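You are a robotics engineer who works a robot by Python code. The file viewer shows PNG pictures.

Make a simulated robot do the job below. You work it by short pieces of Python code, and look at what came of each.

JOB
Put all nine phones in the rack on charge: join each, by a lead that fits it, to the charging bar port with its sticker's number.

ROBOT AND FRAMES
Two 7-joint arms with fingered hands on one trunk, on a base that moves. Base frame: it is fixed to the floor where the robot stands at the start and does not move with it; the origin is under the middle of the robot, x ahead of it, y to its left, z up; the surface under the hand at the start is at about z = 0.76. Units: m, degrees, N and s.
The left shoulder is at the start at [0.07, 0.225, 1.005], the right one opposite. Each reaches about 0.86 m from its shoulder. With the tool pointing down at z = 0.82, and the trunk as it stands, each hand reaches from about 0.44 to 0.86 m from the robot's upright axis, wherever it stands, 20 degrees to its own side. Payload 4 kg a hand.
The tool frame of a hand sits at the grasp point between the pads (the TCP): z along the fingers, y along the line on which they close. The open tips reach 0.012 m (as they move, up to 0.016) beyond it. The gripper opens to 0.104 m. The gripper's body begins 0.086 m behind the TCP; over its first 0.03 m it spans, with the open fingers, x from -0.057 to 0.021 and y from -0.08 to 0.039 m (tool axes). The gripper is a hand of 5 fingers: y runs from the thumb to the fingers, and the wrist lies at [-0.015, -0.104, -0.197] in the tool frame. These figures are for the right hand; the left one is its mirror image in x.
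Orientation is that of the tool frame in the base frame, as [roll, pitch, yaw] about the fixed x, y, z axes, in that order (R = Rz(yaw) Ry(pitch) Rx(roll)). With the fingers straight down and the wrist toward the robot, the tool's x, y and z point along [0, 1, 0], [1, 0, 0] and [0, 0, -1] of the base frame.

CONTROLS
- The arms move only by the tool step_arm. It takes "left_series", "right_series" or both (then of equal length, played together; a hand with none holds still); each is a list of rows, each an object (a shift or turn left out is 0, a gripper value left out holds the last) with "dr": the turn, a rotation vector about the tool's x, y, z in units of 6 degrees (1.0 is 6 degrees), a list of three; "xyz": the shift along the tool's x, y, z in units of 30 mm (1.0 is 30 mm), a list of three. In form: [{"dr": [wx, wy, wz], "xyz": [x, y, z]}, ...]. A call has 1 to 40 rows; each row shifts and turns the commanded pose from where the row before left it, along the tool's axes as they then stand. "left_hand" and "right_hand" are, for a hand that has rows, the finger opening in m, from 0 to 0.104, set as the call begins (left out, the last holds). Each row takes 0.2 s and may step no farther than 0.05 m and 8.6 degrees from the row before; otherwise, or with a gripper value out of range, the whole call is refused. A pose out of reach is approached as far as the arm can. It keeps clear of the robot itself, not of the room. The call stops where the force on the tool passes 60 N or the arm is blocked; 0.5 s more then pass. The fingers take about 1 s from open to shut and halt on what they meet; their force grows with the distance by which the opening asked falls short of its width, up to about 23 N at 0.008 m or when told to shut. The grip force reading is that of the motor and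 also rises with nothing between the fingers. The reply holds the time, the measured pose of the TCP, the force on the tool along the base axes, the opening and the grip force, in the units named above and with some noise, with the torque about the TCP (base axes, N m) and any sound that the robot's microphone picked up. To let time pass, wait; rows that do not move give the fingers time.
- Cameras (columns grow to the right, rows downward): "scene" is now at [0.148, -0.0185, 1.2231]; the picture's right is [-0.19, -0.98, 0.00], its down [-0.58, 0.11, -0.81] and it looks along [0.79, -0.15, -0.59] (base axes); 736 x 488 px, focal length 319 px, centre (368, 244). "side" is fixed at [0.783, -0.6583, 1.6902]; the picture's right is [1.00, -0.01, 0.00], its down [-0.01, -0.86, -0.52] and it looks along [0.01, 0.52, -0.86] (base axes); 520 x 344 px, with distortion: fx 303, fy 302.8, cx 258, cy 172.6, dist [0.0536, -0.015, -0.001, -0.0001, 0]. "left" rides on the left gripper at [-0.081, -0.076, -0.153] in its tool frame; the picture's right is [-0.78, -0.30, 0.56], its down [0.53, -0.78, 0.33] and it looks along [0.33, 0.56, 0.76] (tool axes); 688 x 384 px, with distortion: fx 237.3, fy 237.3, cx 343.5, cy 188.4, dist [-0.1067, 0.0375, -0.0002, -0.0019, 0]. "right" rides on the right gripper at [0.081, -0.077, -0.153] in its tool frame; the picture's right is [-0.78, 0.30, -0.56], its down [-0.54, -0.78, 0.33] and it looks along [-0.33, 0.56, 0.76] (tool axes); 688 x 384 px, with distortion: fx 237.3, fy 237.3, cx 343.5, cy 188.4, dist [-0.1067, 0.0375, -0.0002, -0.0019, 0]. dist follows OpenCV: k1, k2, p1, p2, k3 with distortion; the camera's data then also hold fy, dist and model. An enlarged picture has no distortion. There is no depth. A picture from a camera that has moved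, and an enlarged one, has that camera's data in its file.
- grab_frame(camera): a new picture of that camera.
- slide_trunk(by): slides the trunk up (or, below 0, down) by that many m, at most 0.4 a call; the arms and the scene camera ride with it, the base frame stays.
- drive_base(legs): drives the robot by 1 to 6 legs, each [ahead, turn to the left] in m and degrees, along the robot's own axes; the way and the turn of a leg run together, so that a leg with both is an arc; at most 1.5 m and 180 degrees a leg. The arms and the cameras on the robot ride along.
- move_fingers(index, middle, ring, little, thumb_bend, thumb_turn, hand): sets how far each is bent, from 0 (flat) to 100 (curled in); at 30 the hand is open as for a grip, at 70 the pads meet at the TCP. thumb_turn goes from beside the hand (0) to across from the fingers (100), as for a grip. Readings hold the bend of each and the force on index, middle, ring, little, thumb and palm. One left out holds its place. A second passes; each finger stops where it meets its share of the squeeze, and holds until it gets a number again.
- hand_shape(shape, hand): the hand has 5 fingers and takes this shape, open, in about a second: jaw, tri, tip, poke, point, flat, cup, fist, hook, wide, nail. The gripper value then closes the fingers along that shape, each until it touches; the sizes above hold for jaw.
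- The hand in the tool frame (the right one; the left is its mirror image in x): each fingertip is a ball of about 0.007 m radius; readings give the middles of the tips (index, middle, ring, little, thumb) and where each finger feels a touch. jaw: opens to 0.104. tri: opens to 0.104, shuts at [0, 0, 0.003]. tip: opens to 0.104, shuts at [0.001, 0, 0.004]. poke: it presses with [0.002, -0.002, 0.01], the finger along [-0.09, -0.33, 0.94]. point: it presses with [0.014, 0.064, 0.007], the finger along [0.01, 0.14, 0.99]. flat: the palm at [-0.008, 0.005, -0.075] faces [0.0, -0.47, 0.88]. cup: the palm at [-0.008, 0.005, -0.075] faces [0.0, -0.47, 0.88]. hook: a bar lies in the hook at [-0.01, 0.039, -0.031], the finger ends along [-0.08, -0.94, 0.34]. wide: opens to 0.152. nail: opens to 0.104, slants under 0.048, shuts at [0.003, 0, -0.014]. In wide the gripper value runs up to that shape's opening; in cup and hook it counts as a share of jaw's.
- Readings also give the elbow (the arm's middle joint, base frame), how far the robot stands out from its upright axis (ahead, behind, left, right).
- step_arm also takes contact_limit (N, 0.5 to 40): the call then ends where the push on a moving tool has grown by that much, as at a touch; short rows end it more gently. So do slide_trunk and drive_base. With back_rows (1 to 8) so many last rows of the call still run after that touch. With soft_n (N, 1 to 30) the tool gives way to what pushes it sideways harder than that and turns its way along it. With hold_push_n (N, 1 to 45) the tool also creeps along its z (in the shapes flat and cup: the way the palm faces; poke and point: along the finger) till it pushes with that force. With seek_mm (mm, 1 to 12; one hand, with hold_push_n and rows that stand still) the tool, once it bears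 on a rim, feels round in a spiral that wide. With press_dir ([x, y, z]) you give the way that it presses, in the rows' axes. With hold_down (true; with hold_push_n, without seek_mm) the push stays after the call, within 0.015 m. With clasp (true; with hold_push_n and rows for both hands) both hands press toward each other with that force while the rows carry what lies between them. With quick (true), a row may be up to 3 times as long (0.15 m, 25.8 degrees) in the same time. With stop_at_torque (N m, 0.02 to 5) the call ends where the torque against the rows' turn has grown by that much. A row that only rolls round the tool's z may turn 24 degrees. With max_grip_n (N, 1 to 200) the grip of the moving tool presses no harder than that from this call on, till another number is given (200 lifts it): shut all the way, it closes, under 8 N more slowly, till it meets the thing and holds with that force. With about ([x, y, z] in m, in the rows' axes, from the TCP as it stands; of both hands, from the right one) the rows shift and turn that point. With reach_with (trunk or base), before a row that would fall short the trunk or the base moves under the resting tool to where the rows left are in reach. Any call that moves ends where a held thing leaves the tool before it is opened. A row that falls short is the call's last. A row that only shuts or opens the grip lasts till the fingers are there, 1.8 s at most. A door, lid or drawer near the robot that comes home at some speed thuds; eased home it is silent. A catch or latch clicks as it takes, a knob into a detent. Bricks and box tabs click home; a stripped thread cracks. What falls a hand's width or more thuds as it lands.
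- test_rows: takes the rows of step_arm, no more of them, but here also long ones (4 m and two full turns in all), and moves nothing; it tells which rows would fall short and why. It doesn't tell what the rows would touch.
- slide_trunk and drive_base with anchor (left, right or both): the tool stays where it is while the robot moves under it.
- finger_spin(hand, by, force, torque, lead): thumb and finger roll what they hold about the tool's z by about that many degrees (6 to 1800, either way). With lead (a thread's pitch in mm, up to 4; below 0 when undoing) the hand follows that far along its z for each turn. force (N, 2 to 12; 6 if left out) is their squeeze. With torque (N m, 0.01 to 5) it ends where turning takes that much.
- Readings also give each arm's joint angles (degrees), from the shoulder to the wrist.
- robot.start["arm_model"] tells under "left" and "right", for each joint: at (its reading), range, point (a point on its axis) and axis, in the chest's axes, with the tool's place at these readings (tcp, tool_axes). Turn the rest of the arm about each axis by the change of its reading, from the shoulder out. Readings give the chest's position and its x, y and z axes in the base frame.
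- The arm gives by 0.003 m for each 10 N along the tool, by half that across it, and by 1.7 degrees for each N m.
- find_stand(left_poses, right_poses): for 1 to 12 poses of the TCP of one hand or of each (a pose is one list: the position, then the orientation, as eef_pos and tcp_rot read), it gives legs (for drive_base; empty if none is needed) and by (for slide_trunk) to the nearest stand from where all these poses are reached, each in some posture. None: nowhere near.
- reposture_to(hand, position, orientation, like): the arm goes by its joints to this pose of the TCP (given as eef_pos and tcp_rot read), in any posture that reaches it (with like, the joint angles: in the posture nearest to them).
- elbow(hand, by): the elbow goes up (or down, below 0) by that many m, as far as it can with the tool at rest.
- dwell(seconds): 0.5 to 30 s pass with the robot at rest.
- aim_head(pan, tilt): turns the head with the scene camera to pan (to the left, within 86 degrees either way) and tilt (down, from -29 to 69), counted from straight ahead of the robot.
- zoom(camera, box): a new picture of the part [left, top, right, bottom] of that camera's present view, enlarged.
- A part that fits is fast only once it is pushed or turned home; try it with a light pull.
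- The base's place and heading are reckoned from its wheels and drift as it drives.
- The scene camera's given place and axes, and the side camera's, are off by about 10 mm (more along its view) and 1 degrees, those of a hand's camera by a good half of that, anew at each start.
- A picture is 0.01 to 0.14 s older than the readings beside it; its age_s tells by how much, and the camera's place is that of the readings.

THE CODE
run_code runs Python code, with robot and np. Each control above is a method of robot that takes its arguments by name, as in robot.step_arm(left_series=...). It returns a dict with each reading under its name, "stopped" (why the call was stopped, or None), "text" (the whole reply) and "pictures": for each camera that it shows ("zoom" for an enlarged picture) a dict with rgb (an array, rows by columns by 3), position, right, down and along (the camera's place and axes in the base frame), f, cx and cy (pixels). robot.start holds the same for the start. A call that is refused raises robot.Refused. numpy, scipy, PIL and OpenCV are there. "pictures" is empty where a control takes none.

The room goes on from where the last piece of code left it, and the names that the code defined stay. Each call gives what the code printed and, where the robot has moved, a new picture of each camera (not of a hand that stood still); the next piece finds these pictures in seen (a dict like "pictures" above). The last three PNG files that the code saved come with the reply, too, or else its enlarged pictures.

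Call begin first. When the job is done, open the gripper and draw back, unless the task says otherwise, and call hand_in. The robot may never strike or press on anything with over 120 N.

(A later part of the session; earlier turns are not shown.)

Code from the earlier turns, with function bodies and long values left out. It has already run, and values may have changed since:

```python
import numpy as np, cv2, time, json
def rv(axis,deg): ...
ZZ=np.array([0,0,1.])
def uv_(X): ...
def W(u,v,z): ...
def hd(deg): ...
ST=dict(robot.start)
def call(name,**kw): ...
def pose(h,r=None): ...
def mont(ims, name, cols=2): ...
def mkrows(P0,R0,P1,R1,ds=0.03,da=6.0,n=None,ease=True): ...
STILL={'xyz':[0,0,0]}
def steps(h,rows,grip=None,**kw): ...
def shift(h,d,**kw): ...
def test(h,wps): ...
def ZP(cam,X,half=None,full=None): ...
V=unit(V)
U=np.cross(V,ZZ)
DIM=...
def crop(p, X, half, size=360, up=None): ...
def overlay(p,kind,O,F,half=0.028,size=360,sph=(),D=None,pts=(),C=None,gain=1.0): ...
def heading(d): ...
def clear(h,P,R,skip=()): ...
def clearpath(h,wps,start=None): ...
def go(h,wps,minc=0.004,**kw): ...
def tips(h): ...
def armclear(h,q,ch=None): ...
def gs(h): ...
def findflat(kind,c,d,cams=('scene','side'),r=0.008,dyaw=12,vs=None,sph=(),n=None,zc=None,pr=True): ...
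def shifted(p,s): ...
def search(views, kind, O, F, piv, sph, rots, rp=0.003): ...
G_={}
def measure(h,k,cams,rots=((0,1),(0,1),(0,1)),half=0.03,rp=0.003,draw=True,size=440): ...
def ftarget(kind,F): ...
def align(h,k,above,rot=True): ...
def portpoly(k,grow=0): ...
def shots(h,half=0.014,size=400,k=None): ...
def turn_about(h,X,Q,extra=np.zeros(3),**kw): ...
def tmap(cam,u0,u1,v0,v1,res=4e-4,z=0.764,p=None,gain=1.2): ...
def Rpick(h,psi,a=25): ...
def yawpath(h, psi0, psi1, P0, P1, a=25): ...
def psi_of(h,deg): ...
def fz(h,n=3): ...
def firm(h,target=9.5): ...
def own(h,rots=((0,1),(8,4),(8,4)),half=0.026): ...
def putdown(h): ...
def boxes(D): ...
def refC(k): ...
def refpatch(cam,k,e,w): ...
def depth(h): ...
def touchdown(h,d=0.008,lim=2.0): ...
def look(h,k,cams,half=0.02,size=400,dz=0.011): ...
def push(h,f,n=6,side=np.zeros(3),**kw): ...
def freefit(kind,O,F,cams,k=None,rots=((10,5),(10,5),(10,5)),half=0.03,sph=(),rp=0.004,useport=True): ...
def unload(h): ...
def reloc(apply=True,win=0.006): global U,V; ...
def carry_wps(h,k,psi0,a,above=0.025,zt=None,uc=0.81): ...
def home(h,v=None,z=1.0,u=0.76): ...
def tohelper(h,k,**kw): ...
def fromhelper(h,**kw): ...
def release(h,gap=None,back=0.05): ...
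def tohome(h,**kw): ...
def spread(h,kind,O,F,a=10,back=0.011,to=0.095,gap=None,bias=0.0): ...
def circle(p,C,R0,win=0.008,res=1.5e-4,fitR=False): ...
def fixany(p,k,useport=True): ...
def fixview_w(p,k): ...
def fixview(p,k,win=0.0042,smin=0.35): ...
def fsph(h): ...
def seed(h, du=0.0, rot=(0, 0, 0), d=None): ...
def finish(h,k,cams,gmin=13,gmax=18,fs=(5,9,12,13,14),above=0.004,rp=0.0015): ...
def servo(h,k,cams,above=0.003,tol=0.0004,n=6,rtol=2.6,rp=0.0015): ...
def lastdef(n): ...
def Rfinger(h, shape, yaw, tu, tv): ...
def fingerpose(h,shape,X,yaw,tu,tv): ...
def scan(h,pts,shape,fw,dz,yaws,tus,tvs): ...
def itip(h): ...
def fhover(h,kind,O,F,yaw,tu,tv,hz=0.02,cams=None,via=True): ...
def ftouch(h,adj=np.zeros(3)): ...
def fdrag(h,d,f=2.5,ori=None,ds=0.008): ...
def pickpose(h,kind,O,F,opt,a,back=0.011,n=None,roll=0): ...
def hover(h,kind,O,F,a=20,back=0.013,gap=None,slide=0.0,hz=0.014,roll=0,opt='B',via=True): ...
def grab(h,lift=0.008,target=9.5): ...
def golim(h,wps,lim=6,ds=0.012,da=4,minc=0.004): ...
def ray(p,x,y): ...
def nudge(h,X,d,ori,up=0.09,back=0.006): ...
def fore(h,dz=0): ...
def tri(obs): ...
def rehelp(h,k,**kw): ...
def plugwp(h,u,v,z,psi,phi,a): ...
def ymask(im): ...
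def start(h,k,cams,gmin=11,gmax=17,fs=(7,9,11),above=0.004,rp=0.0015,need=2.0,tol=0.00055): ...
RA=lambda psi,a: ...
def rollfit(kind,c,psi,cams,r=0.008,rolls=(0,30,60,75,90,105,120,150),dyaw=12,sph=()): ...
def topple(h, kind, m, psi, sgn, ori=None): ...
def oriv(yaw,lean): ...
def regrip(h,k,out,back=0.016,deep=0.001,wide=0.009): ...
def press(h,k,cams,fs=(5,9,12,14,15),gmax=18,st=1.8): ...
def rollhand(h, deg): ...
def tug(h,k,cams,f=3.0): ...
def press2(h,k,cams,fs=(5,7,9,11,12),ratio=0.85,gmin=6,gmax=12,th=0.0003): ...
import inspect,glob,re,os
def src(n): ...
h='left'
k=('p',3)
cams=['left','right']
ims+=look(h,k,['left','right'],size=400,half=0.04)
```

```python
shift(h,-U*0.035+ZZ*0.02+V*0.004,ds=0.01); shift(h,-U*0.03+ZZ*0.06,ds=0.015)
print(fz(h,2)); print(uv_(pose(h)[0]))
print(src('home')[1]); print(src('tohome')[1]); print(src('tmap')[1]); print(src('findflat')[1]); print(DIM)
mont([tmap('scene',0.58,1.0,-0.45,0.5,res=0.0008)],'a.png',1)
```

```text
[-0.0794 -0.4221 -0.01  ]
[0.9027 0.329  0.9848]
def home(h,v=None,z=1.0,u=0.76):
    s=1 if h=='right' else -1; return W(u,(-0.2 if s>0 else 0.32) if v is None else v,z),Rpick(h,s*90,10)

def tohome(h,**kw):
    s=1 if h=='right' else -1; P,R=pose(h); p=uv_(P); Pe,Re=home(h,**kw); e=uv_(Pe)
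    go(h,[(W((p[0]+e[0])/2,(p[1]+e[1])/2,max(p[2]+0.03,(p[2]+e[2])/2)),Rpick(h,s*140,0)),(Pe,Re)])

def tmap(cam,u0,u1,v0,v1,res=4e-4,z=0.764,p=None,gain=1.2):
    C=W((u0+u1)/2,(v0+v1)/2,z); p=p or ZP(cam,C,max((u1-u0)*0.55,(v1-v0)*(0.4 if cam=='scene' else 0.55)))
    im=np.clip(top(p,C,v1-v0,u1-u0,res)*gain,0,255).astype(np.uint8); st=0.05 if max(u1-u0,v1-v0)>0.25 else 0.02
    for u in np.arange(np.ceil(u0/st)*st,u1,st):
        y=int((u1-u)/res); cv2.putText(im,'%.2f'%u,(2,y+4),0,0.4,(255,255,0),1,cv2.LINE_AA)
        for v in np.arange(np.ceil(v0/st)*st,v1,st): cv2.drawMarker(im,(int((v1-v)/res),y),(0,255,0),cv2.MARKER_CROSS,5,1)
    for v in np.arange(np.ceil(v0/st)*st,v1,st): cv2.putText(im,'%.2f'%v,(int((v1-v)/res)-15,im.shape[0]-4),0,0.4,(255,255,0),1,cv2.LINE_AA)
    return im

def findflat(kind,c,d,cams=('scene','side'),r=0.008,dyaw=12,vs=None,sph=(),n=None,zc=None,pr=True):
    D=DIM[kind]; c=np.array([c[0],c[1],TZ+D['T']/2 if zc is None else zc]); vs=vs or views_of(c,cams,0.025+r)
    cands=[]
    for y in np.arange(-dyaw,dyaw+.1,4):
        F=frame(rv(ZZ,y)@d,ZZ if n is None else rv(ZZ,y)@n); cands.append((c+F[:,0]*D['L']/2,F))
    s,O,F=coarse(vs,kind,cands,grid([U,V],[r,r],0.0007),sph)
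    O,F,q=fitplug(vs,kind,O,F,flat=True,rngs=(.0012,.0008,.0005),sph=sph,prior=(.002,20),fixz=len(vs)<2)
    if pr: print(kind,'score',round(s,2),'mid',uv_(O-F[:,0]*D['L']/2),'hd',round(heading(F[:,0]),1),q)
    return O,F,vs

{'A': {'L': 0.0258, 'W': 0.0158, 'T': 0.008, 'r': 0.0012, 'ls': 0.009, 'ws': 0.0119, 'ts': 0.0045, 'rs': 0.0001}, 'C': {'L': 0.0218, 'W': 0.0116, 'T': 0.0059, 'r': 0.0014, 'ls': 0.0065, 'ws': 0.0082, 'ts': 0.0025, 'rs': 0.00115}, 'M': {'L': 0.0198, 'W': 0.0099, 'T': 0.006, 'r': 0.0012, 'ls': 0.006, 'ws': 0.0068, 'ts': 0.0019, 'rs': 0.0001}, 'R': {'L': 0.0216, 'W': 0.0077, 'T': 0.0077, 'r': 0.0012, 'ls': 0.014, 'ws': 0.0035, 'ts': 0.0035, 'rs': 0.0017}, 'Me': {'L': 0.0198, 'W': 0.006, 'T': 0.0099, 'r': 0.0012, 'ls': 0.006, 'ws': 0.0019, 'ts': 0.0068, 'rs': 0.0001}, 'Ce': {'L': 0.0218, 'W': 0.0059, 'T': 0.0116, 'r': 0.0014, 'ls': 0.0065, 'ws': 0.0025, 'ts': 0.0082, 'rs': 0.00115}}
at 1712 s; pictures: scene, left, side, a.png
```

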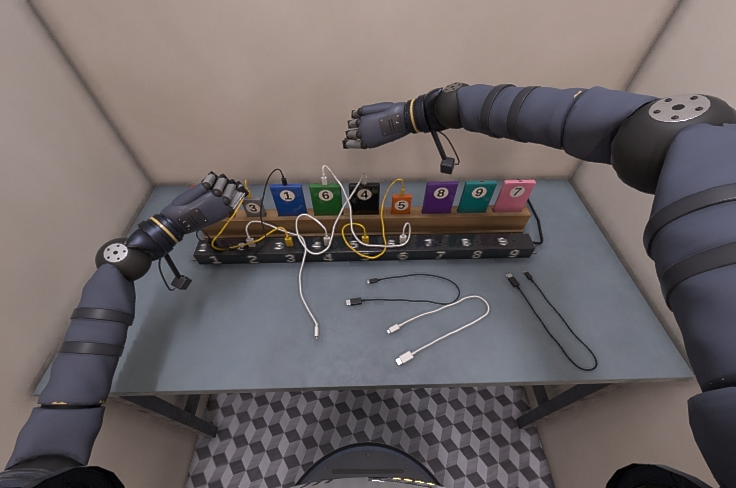

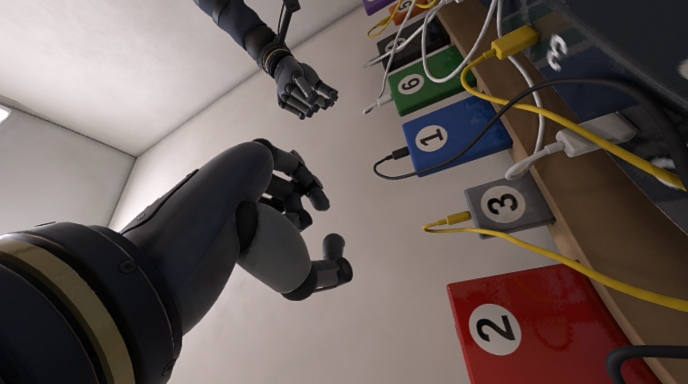

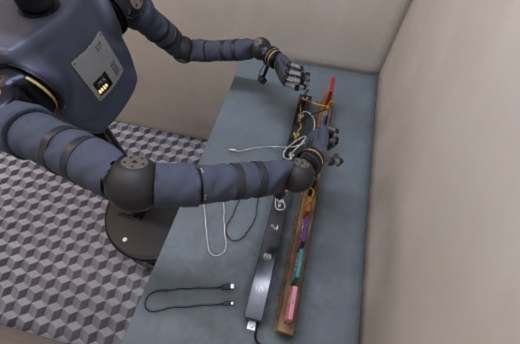

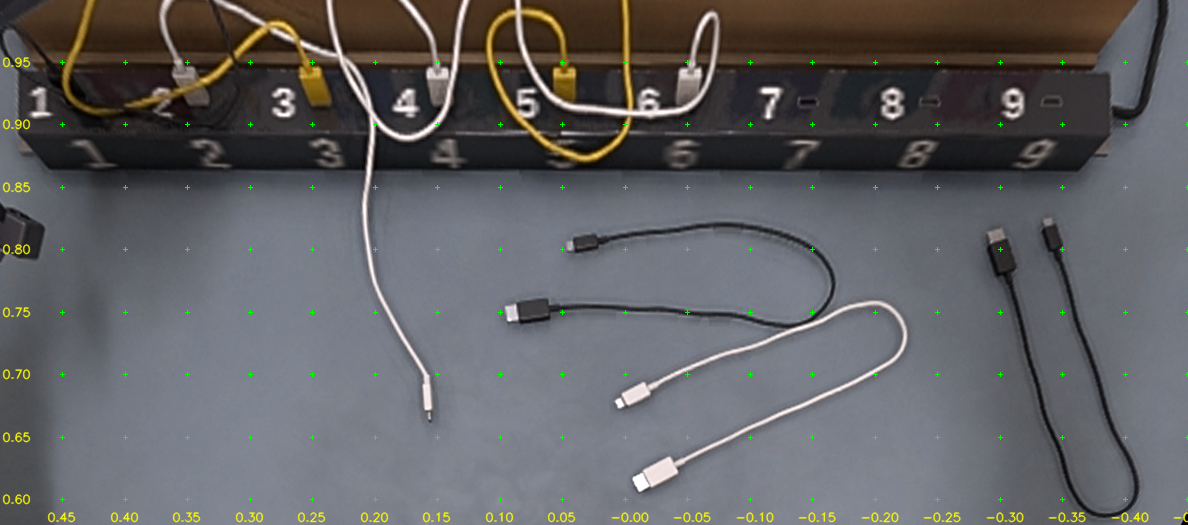

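```python
h='left'
O,F,vs=findflat('Ce',W(0.682,0.158,0),hd(-176),cams=('scene','side'),r=0.008,dyaw=12)
ims=[overlay(p,'Ce',O,F,0.035,400) for p in vs]
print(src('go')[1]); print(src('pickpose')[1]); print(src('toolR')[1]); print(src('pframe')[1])
psi=heading(F[:,0]); 
P,R=pickpose(h,'Ce',O,F,'B',5,0.012)
print(uv_(P), psi)
wps=[(W(0.80,0.27,1.0),Rpick(h,-165,0)),(P+ZZ*0.12,R)]
print(test(h,wps))
mont(ims,'a.png',2)
```

```text
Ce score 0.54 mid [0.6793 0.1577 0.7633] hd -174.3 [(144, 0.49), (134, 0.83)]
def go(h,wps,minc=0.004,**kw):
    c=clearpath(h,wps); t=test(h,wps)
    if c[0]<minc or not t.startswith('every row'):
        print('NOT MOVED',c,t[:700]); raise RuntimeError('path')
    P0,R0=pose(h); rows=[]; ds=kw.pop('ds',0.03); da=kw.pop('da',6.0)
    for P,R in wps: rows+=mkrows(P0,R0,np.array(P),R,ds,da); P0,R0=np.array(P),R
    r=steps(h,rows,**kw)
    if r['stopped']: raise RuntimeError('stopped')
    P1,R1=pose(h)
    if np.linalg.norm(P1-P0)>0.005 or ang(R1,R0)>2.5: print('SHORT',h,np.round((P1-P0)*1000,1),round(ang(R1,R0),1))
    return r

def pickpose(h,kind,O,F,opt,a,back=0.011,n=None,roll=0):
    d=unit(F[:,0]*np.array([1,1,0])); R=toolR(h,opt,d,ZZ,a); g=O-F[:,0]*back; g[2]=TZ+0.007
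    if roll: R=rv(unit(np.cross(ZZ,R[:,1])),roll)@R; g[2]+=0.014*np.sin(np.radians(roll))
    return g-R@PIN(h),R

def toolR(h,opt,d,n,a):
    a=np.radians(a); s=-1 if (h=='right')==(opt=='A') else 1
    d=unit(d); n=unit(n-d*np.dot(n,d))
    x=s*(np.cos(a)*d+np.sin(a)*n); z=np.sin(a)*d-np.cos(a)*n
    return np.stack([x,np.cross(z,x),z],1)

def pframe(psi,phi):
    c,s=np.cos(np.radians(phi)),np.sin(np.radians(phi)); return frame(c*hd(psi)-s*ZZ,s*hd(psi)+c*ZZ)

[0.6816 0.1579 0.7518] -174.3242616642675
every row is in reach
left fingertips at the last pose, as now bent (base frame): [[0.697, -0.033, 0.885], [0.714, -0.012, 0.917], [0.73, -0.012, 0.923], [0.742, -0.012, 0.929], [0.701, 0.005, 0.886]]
at 1712 s; pictures: scene, side, a.png
```

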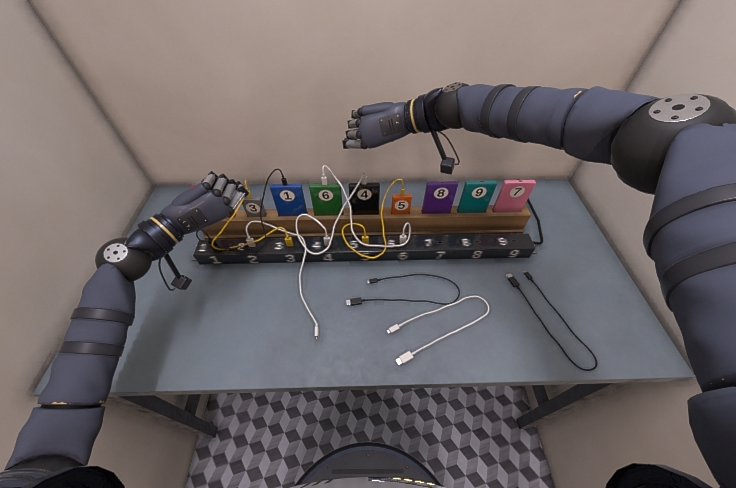

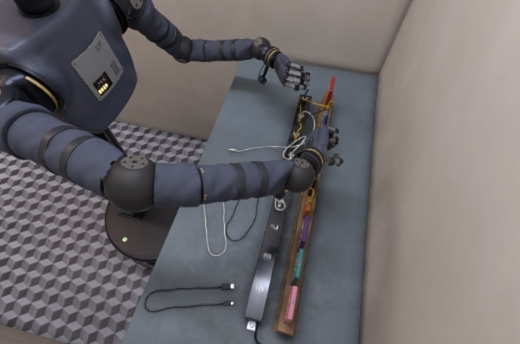

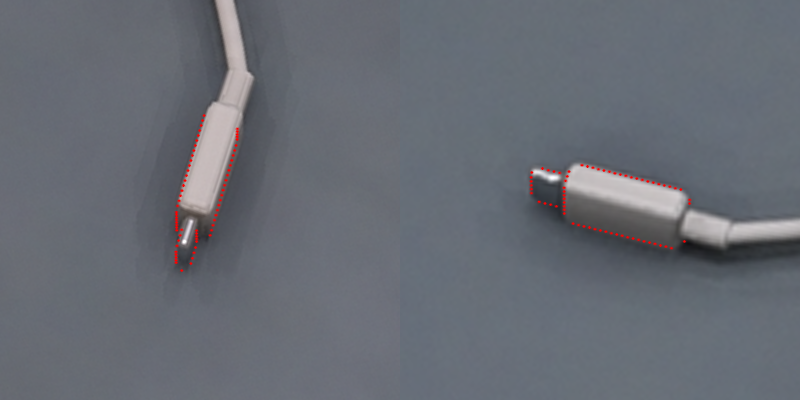

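```python
go(h,wps); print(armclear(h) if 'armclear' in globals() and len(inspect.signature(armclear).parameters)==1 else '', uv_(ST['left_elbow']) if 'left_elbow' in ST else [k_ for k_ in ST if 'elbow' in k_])
ims=hover(h,'Ce',O,F,a=5,back=0.012,gap=0.016,hz=0.018)
mont(ims,'a.png',1)
```

```text
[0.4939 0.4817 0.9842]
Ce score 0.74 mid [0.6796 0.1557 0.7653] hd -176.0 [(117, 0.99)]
at 1720 s; pictures: scene, left, side, a.png
```

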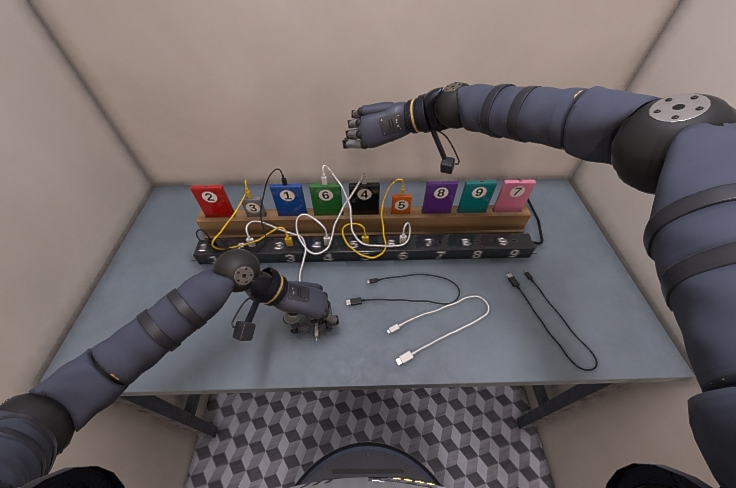

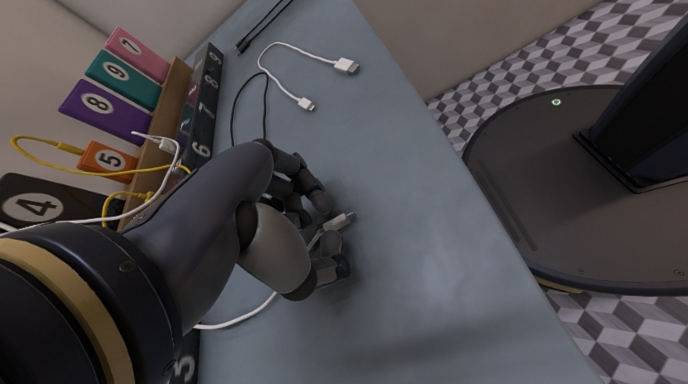

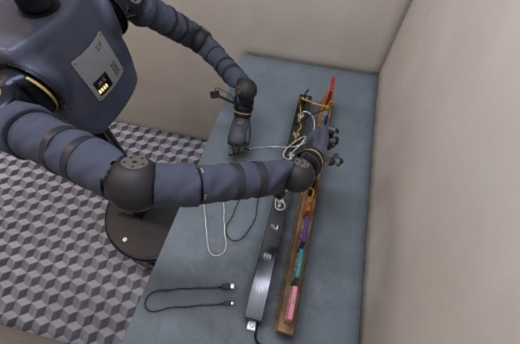

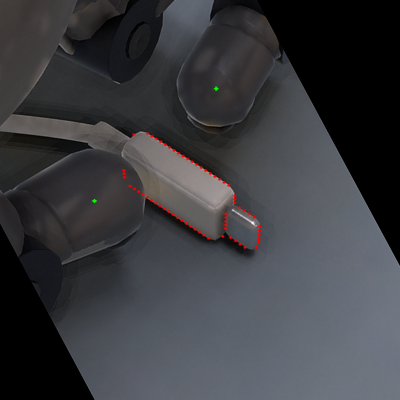

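```python
ims=grab(h,target=6)
ims.append(cv2.resize(tmap('scene',0.84,1.12,0.1,0.46,res=0.0006),(514,400)))
print([i.shape for i in ims])
mont(ims[:-1],'a.png',3)
from PIL import Image
p=ZP('scene',W(0.9,0.27,0.84),0.13); Image.fromarray(p['rgb']).save('b.png')
```

```text
touch True tip z [0.7675 0.768 ] [0.8, 0.0, 0.1, 0.0, 0.1, 0.1] F [0.6, 0.6, 0.6]
gap 0.0041 motor 5.2 ff [6.4, 0.1, 0.0, 0.0, 4.4] tips [-0.0039, 0.0059, -0.0141] [-0.0026, -0.0116, -0.0156] touch ([-0.0026, 0.0043, -0.0103], [-0.0025, -0.0048, -0.0138]) F [0.0, 1.1, 2.9] z 0.7521
gap 0.0035 motor 5.1 ff [3.2, 0.0, 0.0, 0.0, 3.1] tips [-0.0049, 0.0067, -0.014] [-0.0026, -0.0116, -0.0156] touch ([-0.0034, 0.0019, -0.0131], [-0.0026, -0.0047, -0.0133]) F [0.7, -0.8, 0.0] z 0.7578
max_grip 5.9 gap 0.0029 motor 5.5 ff [4.7, 0.0, 0.0, 0.0, 4.7] tips [-0.0049, 0.0067, -0.014] [-0.0026, -0.0116, -0.0156] touch ([-0.0016, 0.0012, -0.0122], [-0.0029, -0.0054, -0.0123]) F [-0.1, 0.4, -0.2] z 0.7575
own [(82, 1.0)] pinch [-11.3   2.2   0.7] tilt a 6.6 skew -5.2 roll 5.4
[(400, 400, 3), (400, 400, 3), (400, 514, 3)]
at 1728 s; pictures: scene, left, side, a.png, b.png
```

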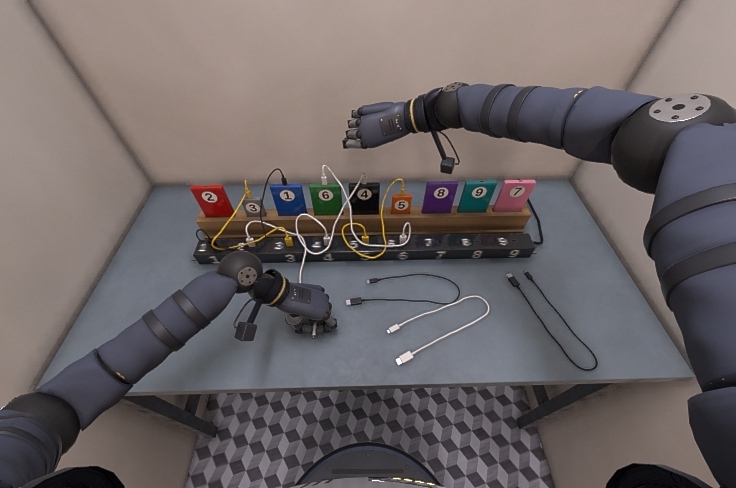

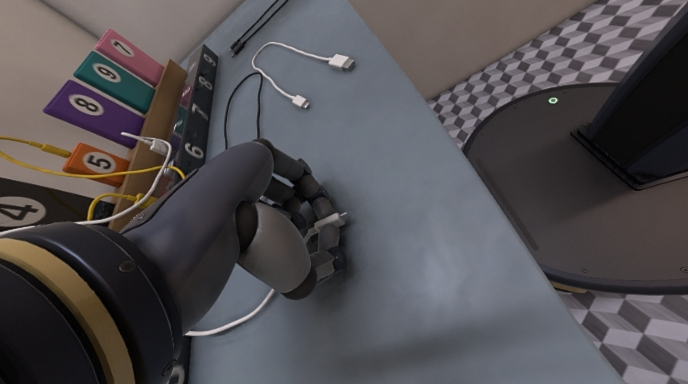

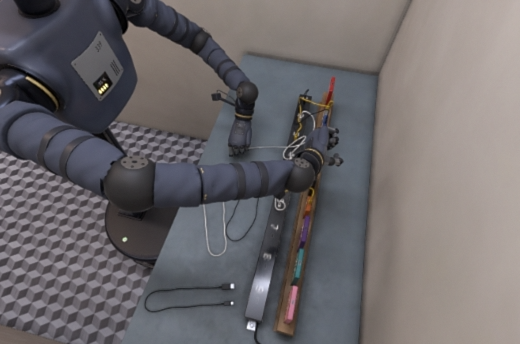

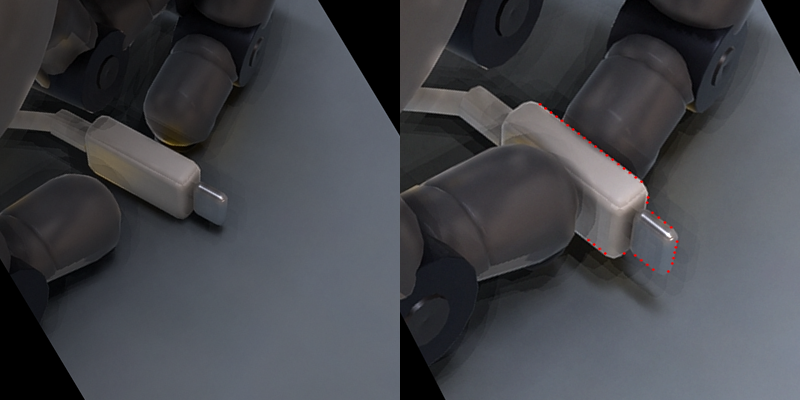

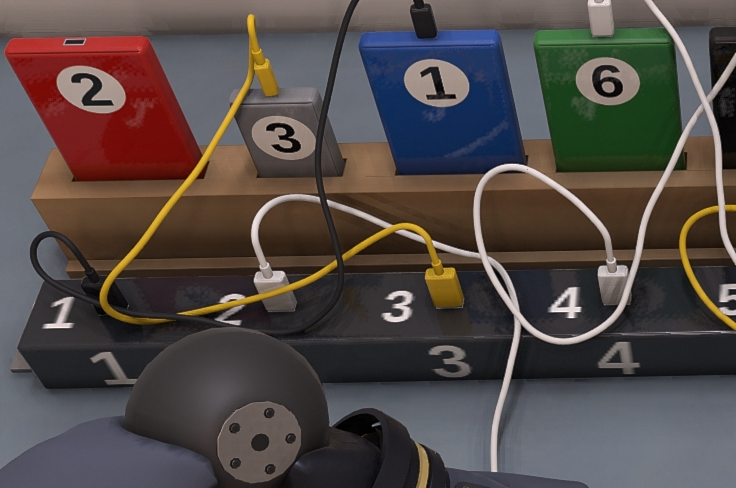

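```python
g=G_[h]
def hw(u,v,z,psi,phi=0): return plugwp(h,u,v,z,psi,phi,5)
go(h,[hw(0.69,0.18,0.84,-176),hw(0.76,0.23,0.94,-176),hw(0.78,0.25,1.02,-176)],ds=0.015); gs(h)
p=ZP('scene',W(0.9,0.27,0.86),0.15); Image.fromarray(p['rgb']).save('b.png')
```

```text
gap 0.0025 motor 6.0 ff [4.8, 0.0, 0.0, 0.1, 4.8] tips [-0.0049, 0.0067, -0.014] [-0.0028, -0.0109, -0.0145] touch ([-0.0021, 0.0008, -0.0124], [-0.0023, -0.0052, -0.0128]) F [-0.3, -0.6, -0.6] z 1.007
at 1733 s; pictures: scene, left, side, b.png
```

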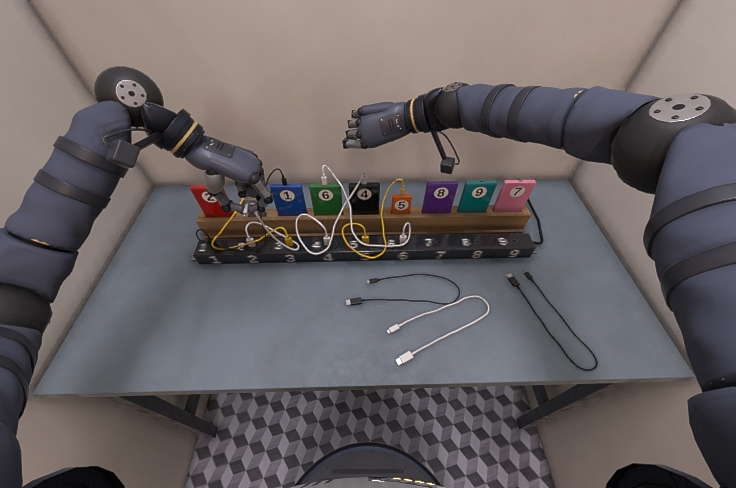

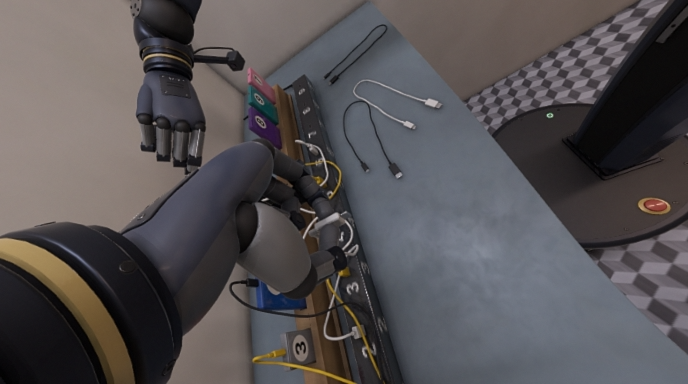

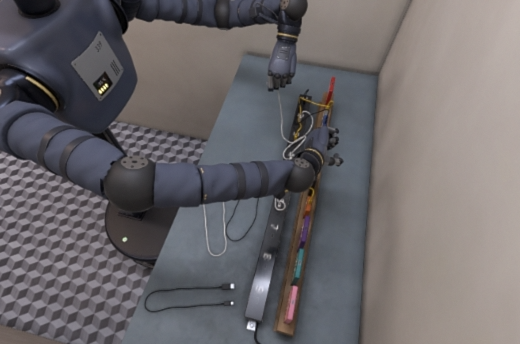

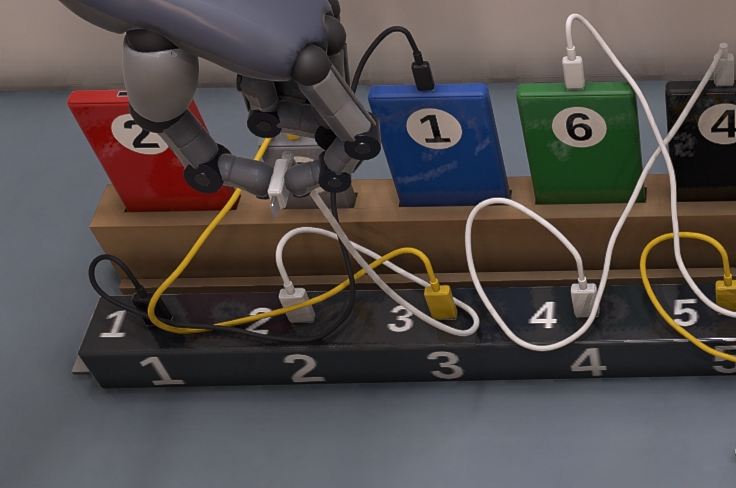

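```python
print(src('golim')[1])
golim(h,[hw(0.83,0.245,1.07,-176,-15)]); gs(h)
ims=[ZP('scene',W(0.9,0.25,0.87),0.14)['rgb'], ZP('right',W(0.87,0.25,0.92),0.15)['rgb']]
Image.fromarray(ims[0]).save('b.png'); Image.fromarray(ims[1]).save('a.png')
```

```text
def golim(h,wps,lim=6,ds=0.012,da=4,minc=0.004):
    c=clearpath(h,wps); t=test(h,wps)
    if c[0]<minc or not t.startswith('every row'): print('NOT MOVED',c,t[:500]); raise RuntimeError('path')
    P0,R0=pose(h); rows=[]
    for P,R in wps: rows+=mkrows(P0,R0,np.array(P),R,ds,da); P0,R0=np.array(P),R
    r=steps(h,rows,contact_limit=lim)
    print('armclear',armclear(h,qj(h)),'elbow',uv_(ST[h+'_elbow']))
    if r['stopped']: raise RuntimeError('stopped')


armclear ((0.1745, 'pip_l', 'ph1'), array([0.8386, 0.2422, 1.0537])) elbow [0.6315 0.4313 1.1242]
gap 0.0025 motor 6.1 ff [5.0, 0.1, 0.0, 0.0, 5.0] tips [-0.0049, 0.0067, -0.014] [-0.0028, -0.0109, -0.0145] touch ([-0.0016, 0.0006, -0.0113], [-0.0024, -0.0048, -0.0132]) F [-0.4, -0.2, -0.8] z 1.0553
at 1736 s; pictures: scene, left, side, b.png, a.png
```

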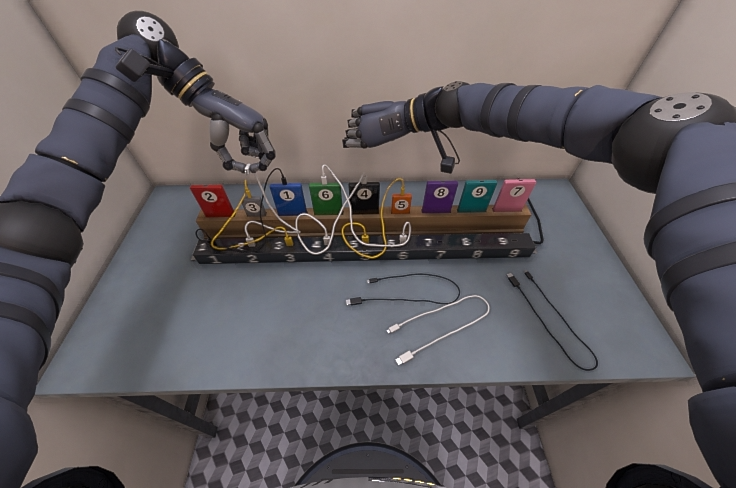

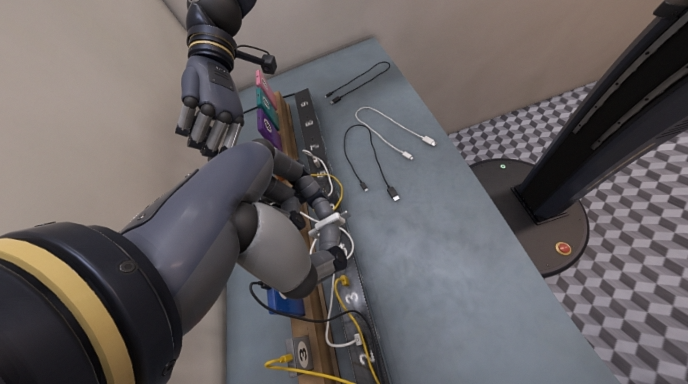

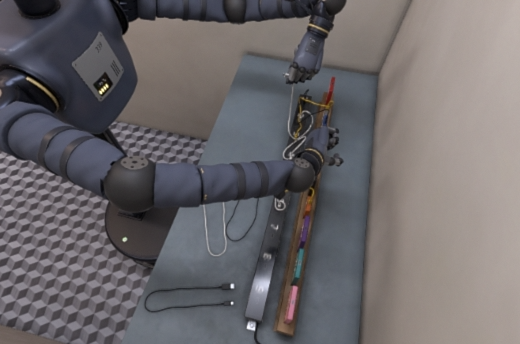

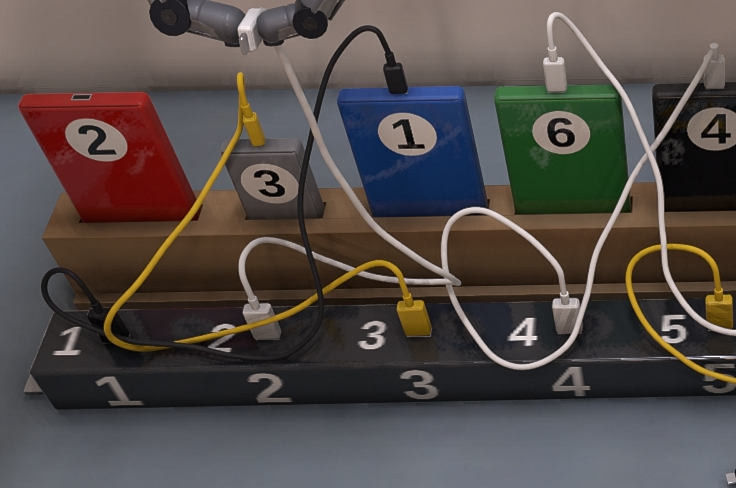

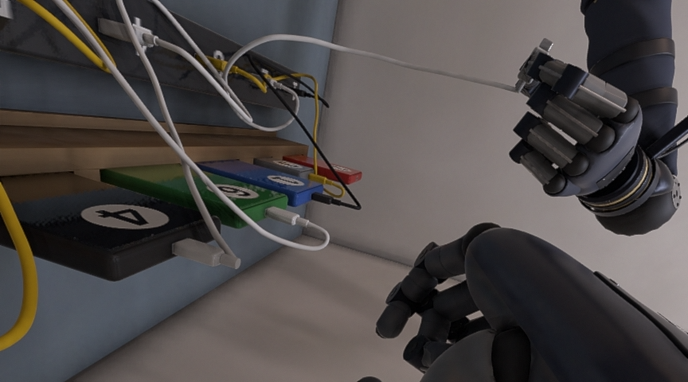

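```python
golim(h,[hw(0.83,0.26,1.125,-176,-25),hw(0.79,0.30,1.12,-176,-25)]); gs(h)
ims=[ZP('scene',W(0.9,0.25,0.87),0.14)['rgb'], ZP('right',W(0.87,0.25,0.92),0.12)['rgb']]
Image.fromarray(ims[0]).save('b.png'); Image.fromarray(ims[1]).save('a.png')
```

```text
armclear ((0.1341, 'forearm0.0', 'wallL'), array([0.7957, 0.2981, 1.1014])) elbow [0.611  0.4792 1.1775]
gap 0.0025 motor 5.8 ff [5.0, 0.0, 0.0, 0.0, 4.9] tips [-0.0049, 0.0067, -0.014] [-0.0028, -0.0109, -0.0145] touch ([-0.0021, 0.001, -0.0117], [-0.0016, -0.0043, -0.0129]) F [-0.1, 0.5, 0.3] z 1.1026
at 1741 s; pictures: scene, left, side, b.png, a.png
```

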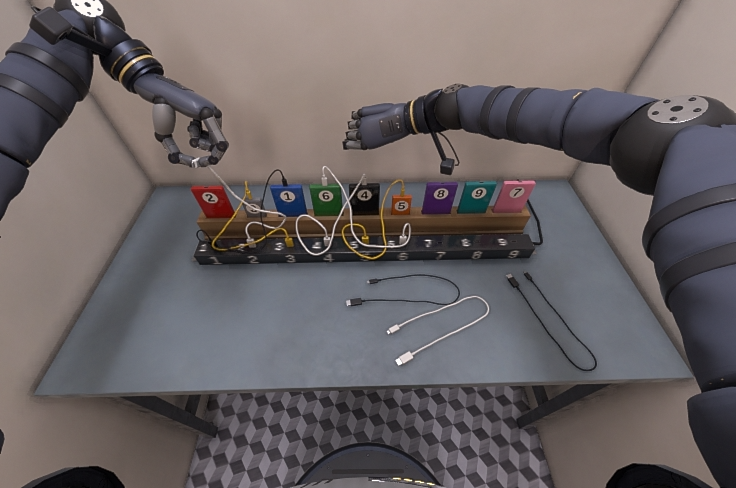

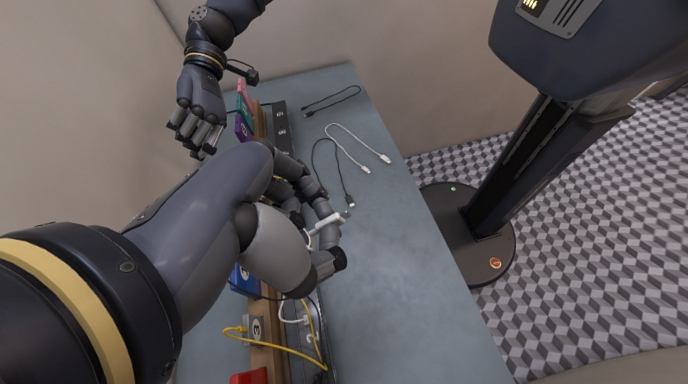

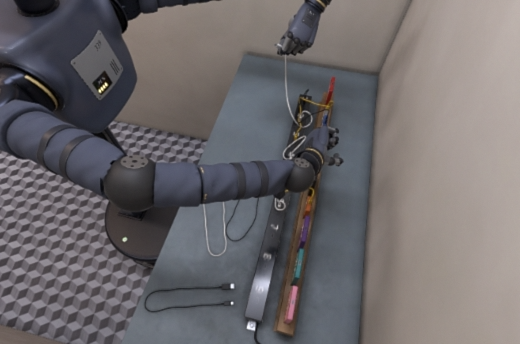

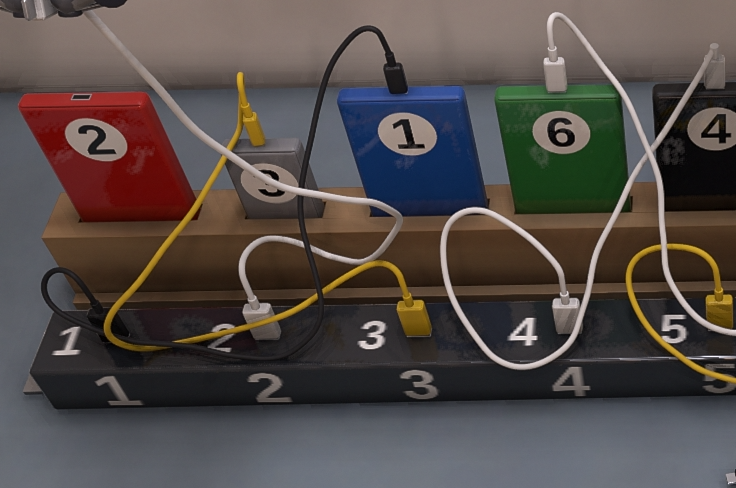

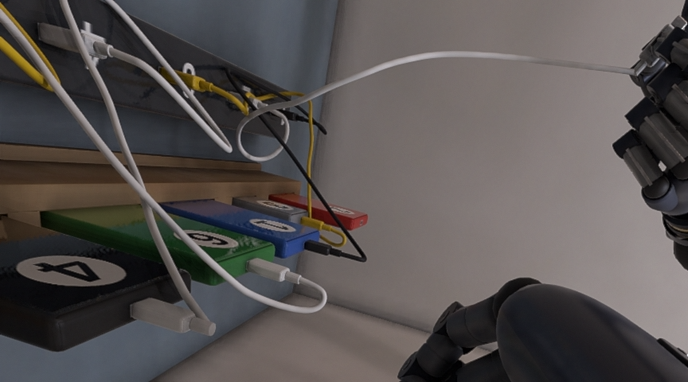

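```python
def hwr(u,v,z,psi,roll,phi=0):
    P,R=hw(u,v,z,psi,phi); c=W(u,v,z); Q=rv(hd(psi),roll); return c+Q@(P-c),Q@R
wps=[hwr(0.70,0.28,1.04,-178,10,-15),hwr(0.64,0.26,0.92,-180,35),hwr(0.625,0.25,0.83,-180,50)]
print(test(h,wps+[hwr(0.625,0.25,0.775,-180,42)]), clearpath(h,wps+[hwr(0.625,0.25,0.775,-180,42)]))
golim(h,wps); gs(h)
ims=[ZP('scene',W(0.78,0.25,0.82),0.17)['rgb']]+own(h)
Image.fromarray(ims[0]).save('b.png'); Image.fromarray(ims[1]).save('a.png')
```

```text
every row is in reach
left fingertips at the last pose, as now bent (base frame): [[0.674, 0.079, 0.782], [0.698, 0.11, 0.808], [0.717, 0.111, 0.809], [0.729, 0.111, 0.812], [0.679, 0.093, 0.77]] (0.0108, 'thenar', 'table')
armclear ((0.0565, 'thenar', 'table'), array([0.637 , 0.2359, 0.8232])) elbow [0.4092 0.5379 1.0121]
gap 0.0024 motor 5.6 ff [4.6, 0.0, 0.0, 0.0, 4.6] tips [-0.0049, 0.0067, -0.014] [-0.002, -0.0103, -0.0162] touch ([-0.0033, 0.0026, -0.014], [-0.0018, -0.0043, -0.014]) F [-0.6, -0.3, -1.3] z 0.8229
own [(99, 0.96)] pinch [-13.5   1.4   0.2] tilt a 3.7 skew -10.5 roll 5.5
at 1755 s; pictures: scene, left, side, b.png, a.png
```

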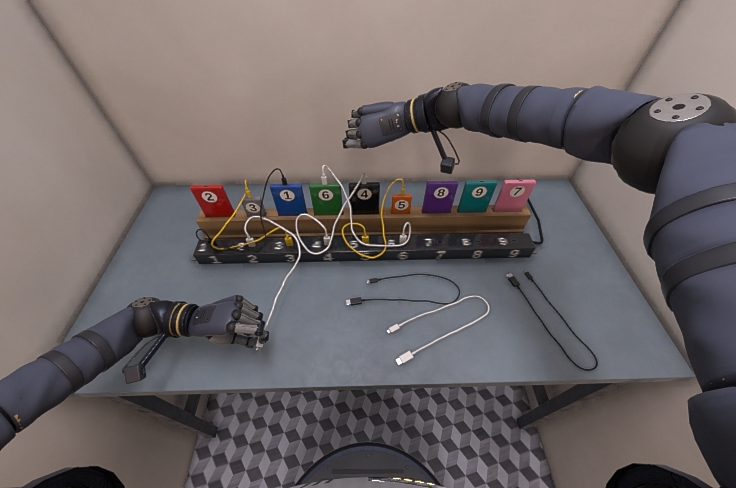

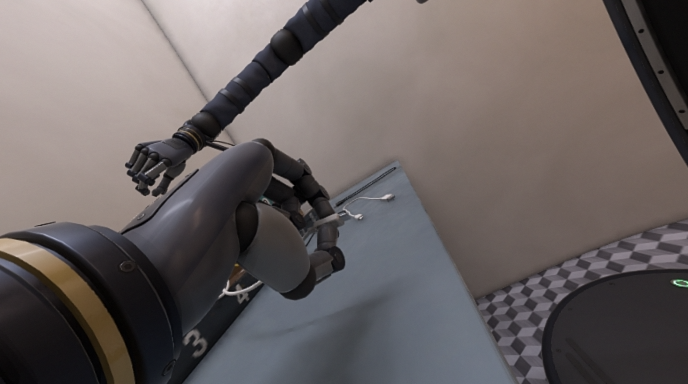

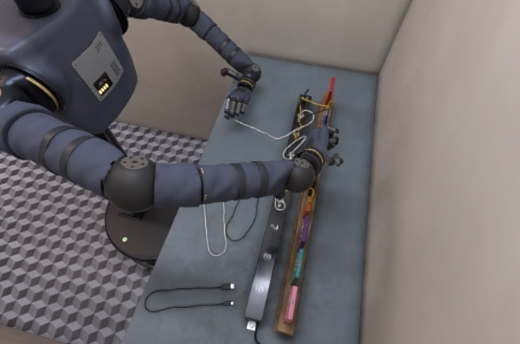

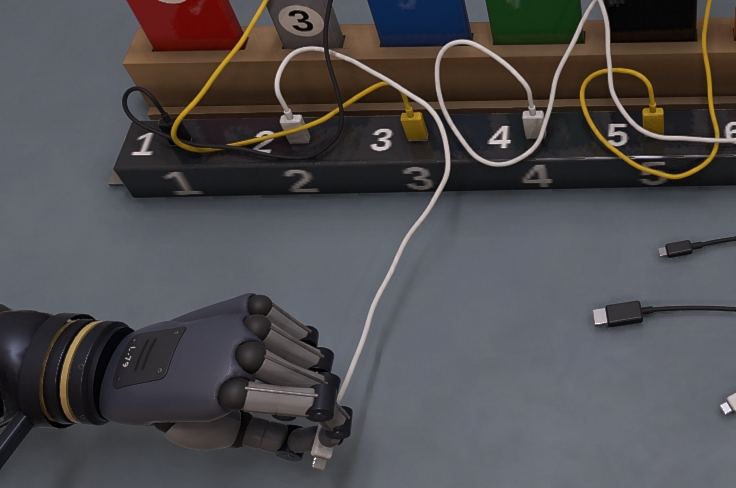

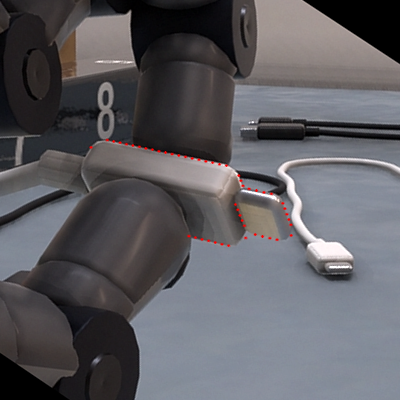

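```python
golim(h,[hwr(0.555,0.27,0.86,-180,55)],lim=3); gs(h)
ims=[ZP('scene',W(0.78,0.25,0.82),0.19)['rgb']]
golim(h,[hwr(0.625,0.27,0.79,-185,42)],lim=3); gs(h)
ims.append(ZP('scene',W(0.78,0.25,0.82),0.19)['rgb'])
Image.fromarray(np.hstack(ims)).save('b.png')
```

```text
armclear ((0.0642, 'forearm0.0', 'wallL'), array([0.5706, 0.2559, 0.8533])) elbow [0.3339 0.5485 1.0195]
gap 0.0024 motor 5.8 ff [4.2, 0.1, 0.1, 0.0, 4.2] tips [-0.0037, 0.0061, -0.0134] [-0.003, -0.0107, -0.0155] touch ([-0.0042, 0.0013, -0.0141], [-0.0033, -0.0052, -0.0139]) F [0.8, 0.3, -0.2] z 0.8549
armclear ((0.0233, 'thenar', 'table'), array([0.6389, 0.2549, 0.7798])) elbow [0.4074 0.5113 0.9781]
gap 0.0023 motor 5.8 ff [4.9, 0.0, 0.1, 0.0, 5.0] tips [-0.005, 0.0064, -0.0142] [-0.003, -0.0107, -0.0155] touch ([-0.0042, 0.0009, -0.0137], [-0.0032, -0.005, -0.0153]) F [-0.4, -0.1, 0.3] z 0.7812
at 1763 s; pictures: scene, left, side, b.png
```

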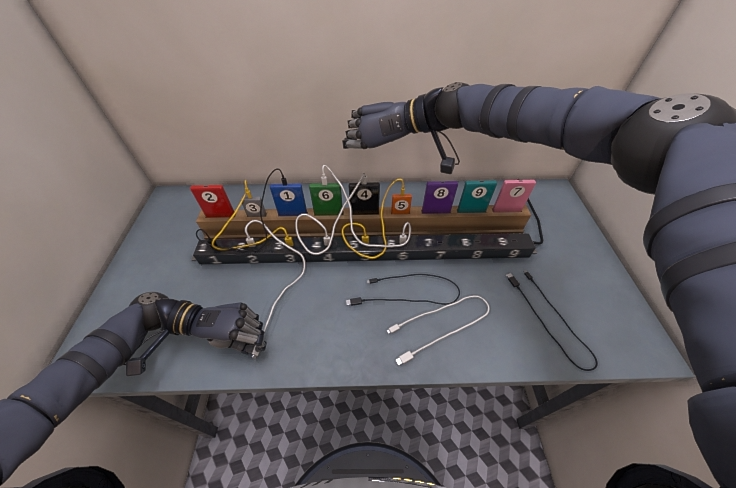

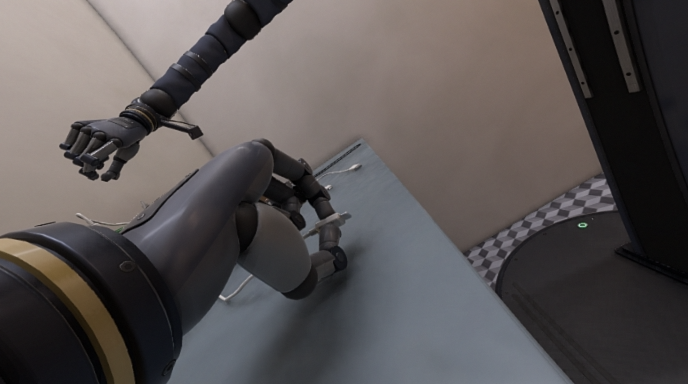

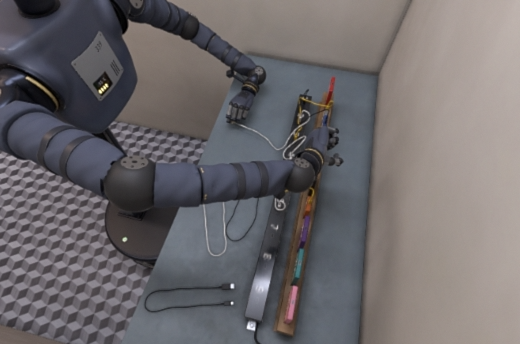

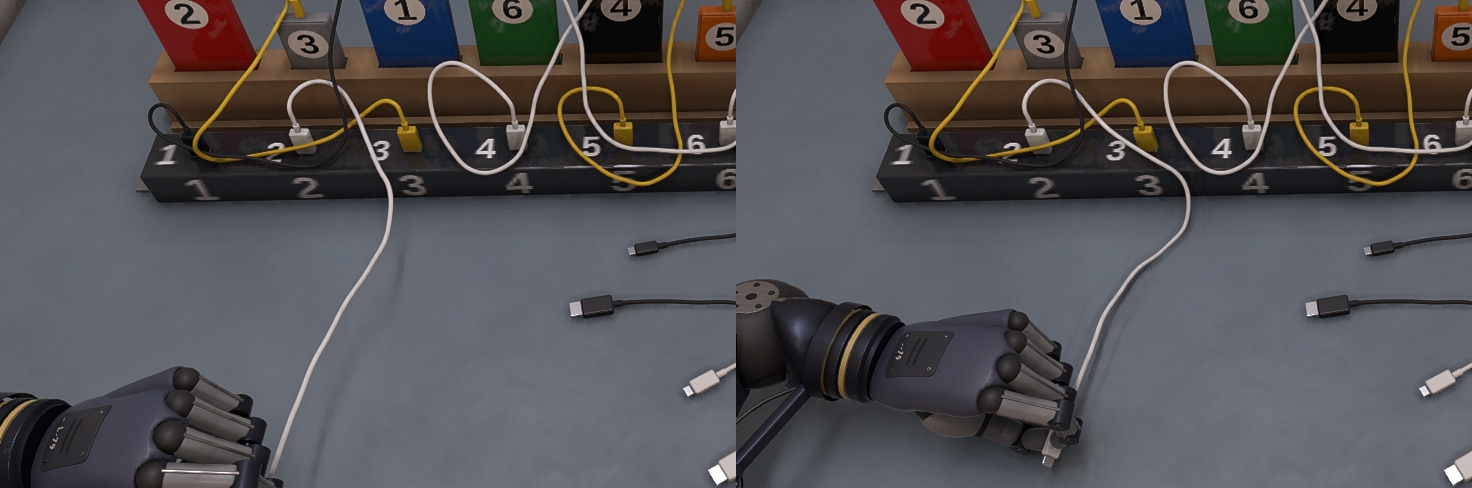

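```python
P,R=pose(h); r=call('step_arm',contact_limit=1.5,**{h+'_series':mkrows(P,R,P-ZZ*0.02,R,0.002,ease=False)}); print(r['stopped'],tips(h)[[0,4],2])
shift(h,ZZ*0.003); c=tips(h)[[0,4]].mean(0)
steps(h,[STILL]*4,grip=0.012); ims=[crop(ZP(h,c,0.035),c,0.035,400)['rgb']]; gs(h)
shift(h,V*0.010+ZZ*0.001,ds=0.003); ims.append(crop(ZP(h,c,0.035),c,0.035,400)['rgb'])
shift(h,V*0.006+ZZ*0.02,ds=0.004); ims.append(crop(ZP(h,c,0.035),c,0.035,400)['rgb'])
print(uv_(c))
mont(ims,'a.png',3)
```

```text
stopped in row 6 (left hand): the force on the tool changed by as much as was asked; the commanded pose now lies on the row's line, as far along as the tool got [0.7907 0.78  ]
gap 0.0121 motor 0.0 ff [0.0, 0.1, 0.0, 0.0, 0.1] tips [-0.0027, 0.0127, -0.0132] [-0.0024, -0.0134, -0.0148] touch None F [0.1, -0.5, -0.3] z 0.7769
[0.635  0.2672 0.7865]
at 1770 s; pictures: scene, left, side, a.png
```

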